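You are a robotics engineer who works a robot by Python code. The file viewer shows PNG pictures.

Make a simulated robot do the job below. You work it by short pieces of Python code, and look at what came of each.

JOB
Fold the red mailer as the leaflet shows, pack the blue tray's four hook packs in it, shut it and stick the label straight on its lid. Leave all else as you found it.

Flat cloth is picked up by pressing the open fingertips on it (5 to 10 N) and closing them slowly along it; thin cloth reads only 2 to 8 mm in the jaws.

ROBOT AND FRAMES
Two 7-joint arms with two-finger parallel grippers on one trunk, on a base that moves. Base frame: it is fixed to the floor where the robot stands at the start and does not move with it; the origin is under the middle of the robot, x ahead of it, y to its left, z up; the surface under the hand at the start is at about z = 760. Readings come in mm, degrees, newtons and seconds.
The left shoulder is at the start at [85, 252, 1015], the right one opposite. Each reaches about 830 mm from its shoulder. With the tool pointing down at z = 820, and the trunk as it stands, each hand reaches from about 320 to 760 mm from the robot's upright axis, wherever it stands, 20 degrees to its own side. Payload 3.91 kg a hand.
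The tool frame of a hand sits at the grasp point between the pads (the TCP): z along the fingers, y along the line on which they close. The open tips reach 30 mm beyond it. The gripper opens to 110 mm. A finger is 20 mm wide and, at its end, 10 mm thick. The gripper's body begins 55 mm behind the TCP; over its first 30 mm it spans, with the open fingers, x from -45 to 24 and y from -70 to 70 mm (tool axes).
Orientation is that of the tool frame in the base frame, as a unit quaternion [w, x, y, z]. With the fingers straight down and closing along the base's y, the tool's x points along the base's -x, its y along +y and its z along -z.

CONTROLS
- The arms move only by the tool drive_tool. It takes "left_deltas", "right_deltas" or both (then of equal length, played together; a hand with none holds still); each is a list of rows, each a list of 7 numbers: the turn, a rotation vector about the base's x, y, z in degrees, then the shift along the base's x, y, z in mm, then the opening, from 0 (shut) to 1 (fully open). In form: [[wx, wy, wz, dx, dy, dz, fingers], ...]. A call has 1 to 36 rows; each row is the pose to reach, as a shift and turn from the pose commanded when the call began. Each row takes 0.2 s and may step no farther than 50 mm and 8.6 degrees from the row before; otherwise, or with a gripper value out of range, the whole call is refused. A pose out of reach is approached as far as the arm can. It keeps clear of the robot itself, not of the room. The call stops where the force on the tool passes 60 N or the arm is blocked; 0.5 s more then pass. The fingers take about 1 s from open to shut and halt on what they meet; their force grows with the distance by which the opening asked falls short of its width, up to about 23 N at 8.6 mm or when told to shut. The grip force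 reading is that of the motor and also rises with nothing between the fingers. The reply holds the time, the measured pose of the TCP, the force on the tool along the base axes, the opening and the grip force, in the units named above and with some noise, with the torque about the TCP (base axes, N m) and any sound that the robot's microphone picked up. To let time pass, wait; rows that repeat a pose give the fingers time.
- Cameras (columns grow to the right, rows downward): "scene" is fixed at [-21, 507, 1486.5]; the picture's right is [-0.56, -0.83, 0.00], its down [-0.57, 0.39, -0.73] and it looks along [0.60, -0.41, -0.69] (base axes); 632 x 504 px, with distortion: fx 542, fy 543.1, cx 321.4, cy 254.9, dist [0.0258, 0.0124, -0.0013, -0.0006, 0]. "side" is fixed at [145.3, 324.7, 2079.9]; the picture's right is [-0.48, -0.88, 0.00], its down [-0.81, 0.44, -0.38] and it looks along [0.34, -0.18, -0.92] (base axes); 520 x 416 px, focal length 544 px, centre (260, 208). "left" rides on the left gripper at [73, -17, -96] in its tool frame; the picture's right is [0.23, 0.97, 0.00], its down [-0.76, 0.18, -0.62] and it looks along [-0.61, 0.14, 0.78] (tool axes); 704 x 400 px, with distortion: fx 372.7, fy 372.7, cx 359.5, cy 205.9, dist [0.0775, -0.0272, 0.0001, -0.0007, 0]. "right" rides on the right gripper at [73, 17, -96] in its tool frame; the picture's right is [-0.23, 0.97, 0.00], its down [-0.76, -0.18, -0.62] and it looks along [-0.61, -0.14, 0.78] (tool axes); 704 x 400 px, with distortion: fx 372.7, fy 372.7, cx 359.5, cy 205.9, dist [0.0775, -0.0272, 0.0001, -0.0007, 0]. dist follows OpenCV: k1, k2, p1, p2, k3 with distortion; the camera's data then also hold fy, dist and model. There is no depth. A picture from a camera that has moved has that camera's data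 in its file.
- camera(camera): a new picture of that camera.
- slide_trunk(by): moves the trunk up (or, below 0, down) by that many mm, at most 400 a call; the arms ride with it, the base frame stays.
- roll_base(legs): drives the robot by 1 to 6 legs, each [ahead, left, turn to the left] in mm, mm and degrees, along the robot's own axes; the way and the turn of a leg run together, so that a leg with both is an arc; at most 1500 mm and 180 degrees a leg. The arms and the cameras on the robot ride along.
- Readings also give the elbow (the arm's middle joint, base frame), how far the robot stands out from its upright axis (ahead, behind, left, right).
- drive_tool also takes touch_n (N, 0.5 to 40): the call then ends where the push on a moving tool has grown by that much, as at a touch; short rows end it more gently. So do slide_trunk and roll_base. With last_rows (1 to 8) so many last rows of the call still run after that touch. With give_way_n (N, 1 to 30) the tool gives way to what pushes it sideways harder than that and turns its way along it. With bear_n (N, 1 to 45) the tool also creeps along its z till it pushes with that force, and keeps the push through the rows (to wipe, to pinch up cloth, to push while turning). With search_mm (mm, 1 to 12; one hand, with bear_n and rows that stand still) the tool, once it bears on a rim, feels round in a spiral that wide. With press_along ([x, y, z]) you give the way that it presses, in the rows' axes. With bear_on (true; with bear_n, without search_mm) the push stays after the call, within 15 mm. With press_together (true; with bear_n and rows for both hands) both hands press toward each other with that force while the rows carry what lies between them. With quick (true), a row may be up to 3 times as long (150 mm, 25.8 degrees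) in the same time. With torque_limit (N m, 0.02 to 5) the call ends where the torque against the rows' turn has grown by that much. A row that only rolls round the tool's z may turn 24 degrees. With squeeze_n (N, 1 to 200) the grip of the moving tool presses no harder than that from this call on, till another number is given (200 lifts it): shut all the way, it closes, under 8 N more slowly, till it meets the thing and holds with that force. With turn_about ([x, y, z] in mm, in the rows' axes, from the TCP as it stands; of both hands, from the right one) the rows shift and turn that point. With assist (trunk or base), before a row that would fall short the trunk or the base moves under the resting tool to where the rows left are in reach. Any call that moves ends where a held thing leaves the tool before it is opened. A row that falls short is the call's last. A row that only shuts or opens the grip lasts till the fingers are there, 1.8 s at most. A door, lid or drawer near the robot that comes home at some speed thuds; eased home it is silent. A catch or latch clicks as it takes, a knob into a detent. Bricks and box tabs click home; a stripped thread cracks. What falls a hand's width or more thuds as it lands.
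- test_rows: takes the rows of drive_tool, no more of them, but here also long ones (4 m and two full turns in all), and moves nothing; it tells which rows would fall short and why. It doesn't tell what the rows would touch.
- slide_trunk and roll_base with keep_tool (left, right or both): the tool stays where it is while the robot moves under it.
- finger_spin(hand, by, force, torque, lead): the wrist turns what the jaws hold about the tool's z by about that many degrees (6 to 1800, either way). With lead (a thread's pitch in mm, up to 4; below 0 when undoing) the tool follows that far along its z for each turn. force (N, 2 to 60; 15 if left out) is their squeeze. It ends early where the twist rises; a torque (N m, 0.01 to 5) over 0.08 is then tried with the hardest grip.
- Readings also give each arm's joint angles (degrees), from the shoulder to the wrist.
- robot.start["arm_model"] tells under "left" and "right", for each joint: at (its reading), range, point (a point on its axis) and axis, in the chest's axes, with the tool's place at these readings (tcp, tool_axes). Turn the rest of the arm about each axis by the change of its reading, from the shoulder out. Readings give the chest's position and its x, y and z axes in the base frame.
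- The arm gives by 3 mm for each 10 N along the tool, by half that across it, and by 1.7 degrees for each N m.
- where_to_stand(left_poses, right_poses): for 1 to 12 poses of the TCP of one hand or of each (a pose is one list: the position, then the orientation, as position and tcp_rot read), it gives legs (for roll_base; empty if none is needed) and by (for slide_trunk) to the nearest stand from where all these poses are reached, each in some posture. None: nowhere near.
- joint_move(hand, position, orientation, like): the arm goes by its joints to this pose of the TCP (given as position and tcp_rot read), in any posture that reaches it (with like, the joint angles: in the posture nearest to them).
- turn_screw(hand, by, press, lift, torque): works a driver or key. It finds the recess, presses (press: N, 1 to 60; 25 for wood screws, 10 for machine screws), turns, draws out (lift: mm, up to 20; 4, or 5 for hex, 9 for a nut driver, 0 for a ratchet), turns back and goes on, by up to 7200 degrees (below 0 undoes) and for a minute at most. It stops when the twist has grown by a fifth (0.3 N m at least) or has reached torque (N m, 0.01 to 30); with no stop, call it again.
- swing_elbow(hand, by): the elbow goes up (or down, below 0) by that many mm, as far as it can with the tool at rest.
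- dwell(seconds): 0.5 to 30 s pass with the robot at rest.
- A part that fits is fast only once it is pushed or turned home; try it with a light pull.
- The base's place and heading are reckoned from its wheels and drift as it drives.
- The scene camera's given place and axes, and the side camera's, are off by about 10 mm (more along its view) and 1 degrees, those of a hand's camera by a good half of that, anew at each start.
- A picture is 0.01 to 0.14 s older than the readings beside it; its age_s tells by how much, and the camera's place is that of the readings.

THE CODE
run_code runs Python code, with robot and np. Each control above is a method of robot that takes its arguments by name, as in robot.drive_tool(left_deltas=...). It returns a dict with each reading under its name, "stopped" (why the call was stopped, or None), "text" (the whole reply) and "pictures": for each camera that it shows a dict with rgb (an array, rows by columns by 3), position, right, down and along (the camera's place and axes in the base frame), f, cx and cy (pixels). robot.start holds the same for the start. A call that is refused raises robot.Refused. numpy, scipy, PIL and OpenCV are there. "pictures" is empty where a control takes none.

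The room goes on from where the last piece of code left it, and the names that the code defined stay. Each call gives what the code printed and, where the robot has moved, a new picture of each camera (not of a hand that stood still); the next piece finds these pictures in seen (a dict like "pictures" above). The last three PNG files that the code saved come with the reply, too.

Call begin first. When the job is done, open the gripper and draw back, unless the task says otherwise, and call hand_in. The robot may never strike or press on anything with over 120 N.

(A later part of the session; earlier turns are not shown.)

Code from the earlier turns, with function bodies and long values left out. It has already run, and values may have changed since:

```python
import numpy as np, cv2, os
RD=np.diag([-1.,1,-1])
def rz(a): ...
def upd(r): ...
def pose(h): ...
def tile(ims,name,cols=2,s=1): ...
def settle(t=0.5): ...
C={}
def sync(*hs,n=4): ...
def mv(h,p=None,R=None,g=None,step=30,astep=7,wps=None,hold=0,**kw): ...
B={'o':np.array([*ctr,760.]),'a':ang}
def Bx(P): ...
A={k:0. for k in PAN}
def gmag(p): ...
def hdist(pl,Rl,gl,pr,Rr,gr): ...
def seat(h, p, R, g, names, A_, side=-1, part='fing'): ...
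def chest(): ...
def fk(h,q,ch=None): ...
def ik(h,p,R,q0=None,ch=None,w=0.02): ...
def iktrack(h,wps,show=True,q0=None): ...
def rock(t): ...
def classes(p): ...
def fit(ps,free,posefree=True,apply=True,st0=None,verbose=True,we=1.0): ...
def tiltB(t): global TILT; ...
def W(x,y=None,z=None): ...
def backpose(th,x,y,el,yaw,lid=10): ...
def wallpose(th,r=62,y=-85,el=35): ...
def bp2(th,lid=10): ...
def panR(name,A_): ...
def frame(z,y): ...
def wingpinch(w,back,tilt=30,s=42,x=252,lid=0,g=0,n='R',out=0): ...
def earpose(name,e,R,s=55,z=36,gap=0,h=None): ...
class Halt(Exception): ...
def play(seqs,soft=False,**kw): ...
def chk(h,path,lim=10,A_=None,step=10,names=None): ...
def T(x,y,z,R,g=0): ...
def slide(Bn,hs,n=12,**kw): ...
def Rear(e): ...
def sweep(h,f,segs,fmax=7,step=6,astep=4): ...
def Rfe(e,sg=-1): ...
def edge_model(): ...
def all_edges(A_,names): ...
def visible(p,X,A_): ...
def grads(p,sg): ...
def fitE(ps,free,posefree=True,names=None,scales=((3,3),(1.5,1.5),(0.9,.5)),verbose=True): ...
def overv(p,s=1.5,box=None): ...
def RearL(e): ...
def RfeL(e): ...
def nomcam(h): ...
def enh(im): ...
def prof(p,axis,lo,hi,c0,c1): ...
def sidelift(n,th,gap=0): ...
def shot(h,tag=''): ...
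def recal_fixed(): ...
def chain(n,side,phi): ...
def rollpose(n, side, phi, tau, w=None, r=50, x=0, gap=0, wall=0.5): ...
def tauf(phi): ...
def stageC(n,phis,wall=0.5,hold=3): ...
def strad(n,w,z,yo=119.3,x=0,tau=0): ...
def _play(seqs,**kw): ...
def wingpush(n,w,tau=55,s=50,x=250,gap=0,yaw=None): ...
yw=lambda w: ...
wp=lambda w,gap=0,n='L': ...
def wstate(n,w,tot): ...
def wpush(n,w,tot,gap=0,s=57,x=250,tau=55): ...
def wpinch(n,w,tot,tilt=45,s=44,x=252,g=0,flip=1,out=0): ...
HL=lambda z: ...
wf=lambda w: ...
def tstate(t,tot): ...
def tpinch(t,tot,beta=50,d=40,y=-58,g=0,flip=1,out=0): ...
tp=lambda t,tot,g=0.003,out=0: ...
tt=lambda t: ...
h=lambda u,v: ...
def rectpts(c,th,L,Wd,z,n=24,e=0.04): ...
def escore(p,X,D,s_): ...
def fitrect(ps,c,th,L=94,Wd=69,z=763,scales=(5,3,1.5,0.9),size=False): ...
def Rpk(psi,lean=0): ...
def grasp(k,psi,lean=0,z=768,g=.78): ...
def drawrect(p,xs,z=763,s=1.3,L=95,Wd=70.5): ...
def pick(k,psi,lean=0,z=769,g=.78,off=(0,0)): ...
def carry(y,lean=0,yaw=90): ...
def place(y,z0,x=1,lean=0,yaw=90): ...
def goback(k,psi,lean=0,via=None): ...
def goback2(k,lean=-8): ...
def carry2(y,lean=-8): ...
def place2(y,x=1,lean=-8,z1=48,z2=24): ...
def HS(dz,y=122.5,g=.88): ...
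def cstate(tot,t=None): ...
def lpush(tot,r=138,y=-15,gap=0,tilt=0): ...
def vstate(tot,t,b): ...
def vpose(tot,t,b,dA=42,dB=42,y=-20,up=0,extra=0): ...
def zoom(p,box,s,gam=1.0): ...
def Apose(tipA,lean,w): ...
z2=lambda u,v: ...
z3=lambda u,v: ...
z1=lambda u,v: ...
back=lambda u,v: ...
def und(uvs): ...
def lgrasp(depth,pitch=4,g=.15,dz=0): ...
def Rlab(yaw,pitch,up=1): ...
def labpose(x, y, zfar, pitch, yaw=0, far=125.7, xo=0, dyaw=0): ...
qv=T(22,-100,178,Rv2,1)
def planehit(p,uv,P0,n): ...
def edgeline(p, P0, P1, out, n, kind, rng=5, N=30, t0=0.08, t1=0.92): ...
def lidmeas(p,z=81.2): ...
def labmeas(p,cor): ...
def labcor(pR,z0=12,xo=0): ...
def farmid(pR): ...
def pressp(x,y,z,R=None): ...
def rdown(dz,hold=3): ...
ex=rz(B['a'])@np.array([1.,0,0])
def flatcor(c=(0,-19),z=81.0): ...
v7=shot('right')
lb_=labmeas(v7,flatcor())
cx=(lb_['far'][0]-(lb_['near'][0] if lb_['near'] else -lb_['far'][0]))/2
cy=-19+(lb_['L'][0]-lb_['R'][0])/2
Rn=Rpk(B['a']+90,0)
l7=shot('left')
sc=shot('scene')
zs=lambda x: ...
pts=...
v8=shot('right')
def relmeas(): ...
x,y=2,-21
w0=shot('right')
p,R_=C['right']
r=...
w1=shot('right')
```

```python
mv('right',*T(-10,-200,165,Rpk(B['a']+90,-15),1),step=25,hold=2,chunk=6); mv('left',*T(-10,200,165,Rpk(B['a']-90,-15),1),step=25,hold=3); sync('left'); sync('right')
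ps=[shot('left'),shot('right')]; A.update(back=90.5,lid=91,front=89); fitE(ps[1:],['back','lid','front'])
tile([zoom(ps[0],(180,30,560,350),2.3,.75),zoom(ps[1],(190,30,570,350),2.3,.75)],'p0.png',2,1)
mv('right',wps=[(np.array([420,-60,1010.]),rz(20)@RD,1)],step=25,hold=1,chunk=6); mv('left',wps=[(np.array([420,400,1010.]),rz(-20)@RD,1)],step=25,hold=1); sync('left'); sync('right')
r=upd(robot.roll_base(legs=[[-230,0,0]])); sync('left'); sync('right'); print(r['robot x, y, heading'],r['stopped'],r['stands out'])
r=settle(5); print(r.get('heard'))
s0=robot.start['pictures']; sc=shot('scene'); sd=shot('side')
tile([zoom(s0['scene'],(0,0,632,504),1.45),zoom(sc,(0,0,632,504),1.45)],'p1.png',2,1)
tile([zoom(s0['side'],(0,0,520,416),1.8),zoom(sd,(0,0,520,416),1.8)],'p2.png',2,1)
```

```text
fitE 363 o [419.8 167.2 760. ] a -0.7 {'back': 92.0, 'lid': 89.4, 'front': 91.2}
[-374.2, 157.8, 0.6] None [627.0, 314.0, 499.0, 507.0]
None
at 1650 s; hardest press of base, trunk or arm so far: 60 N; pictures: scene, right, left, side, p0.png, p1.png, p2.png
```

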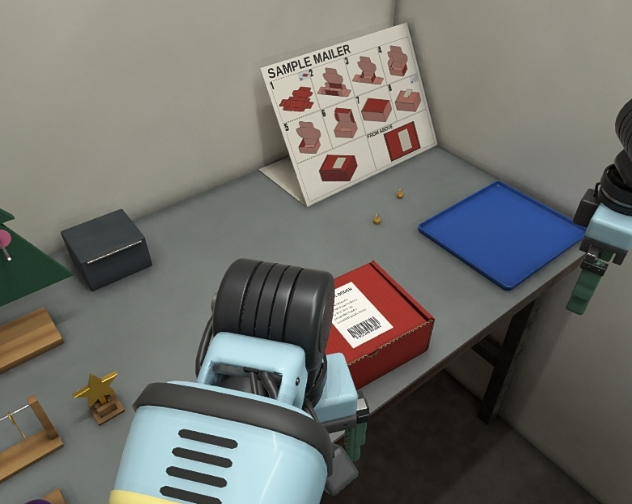

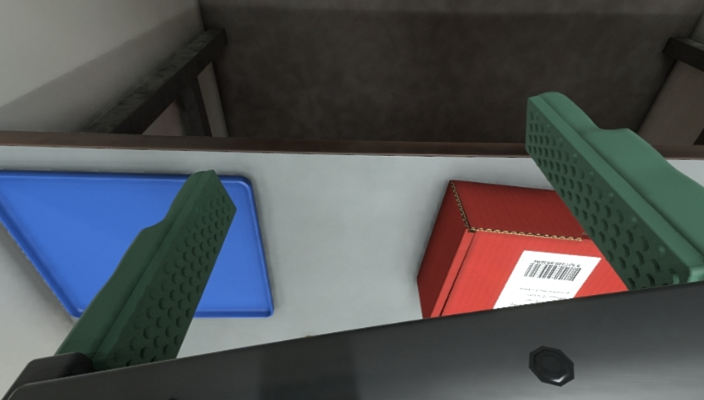

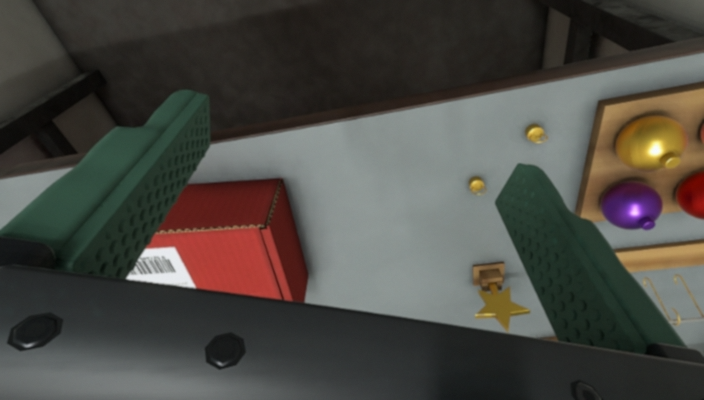

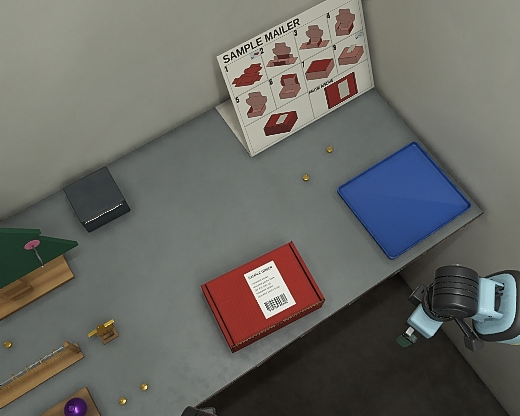

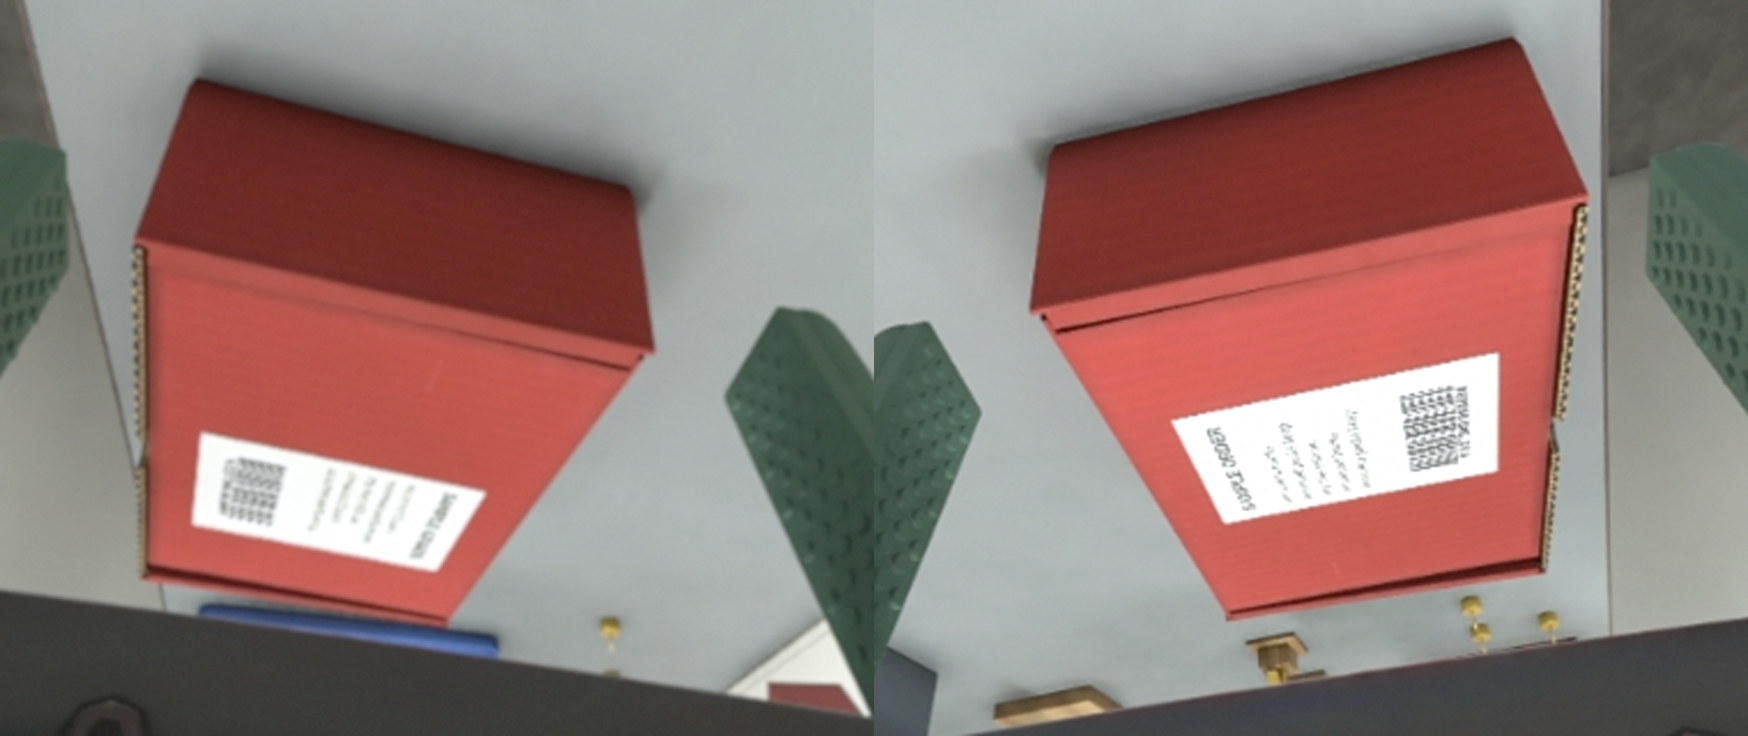

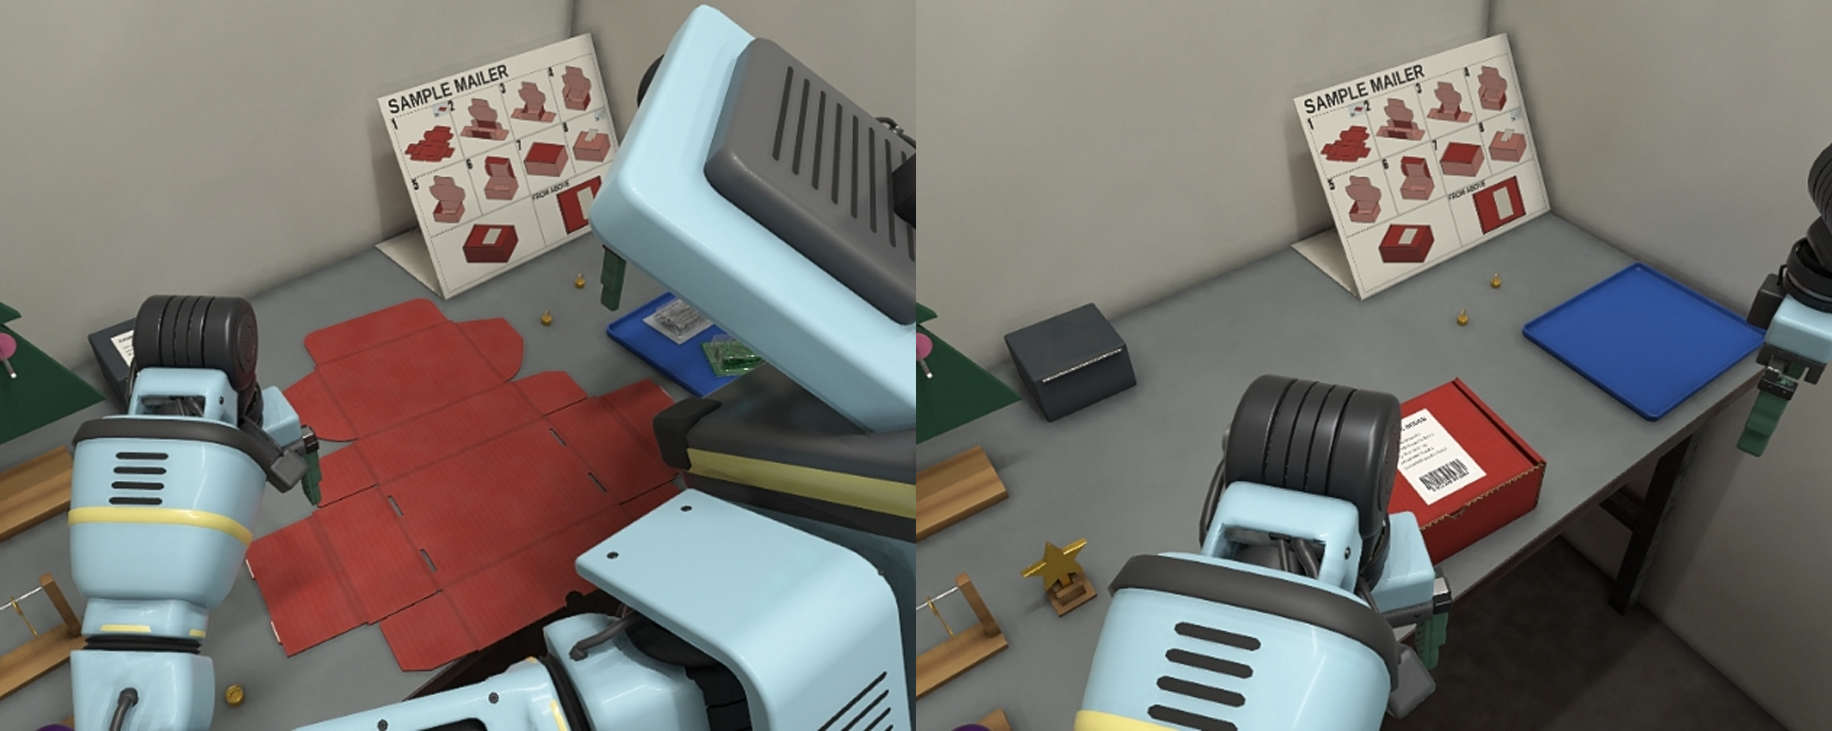

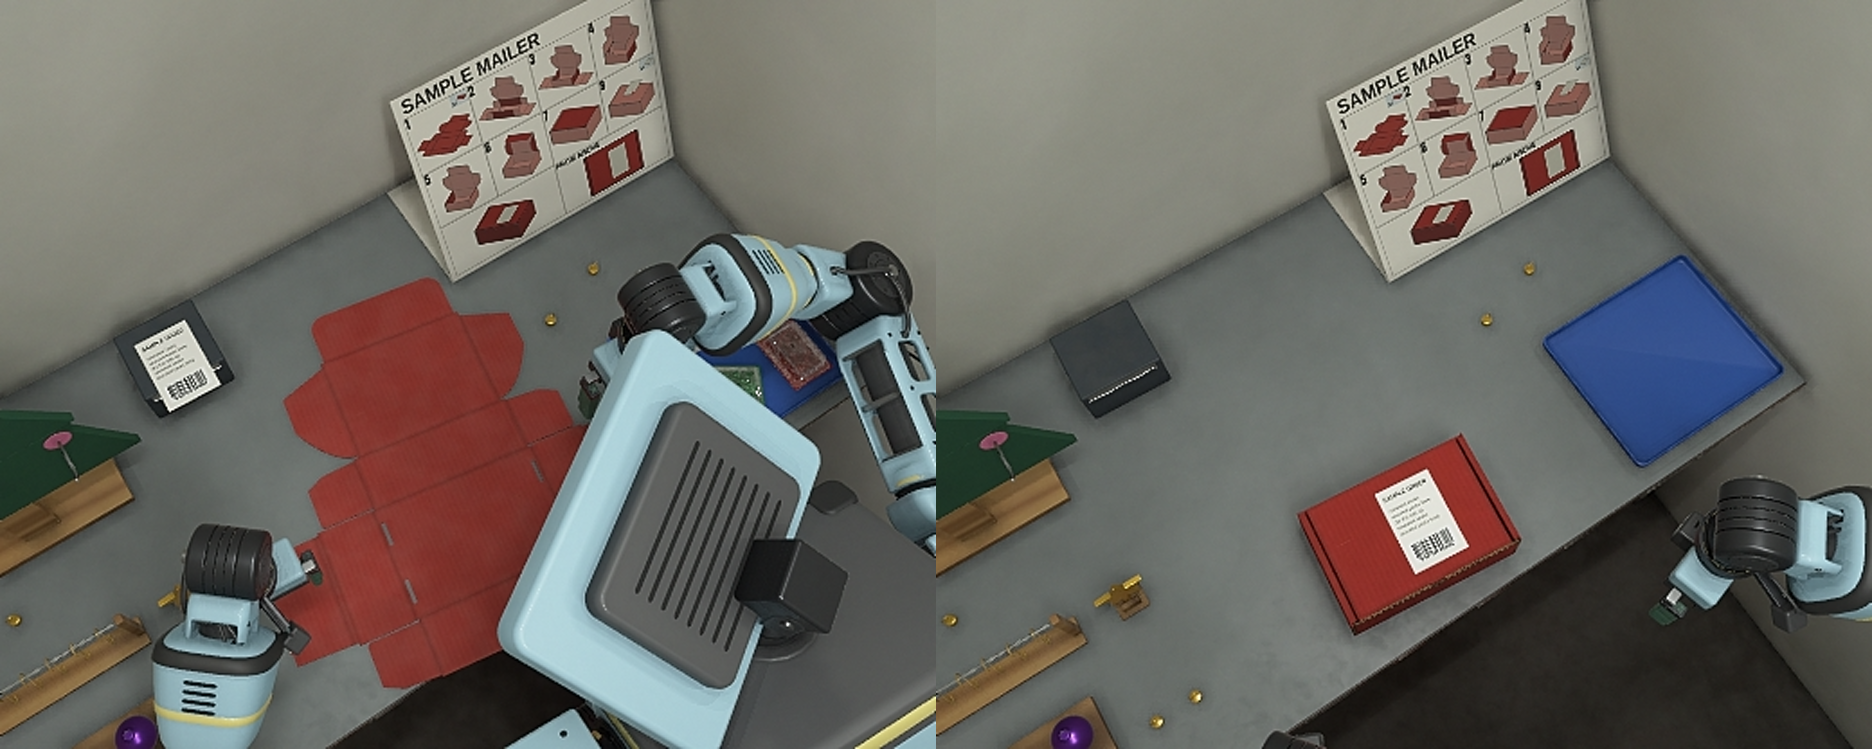

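Request:
hand_in()

```text
Handed in.
```

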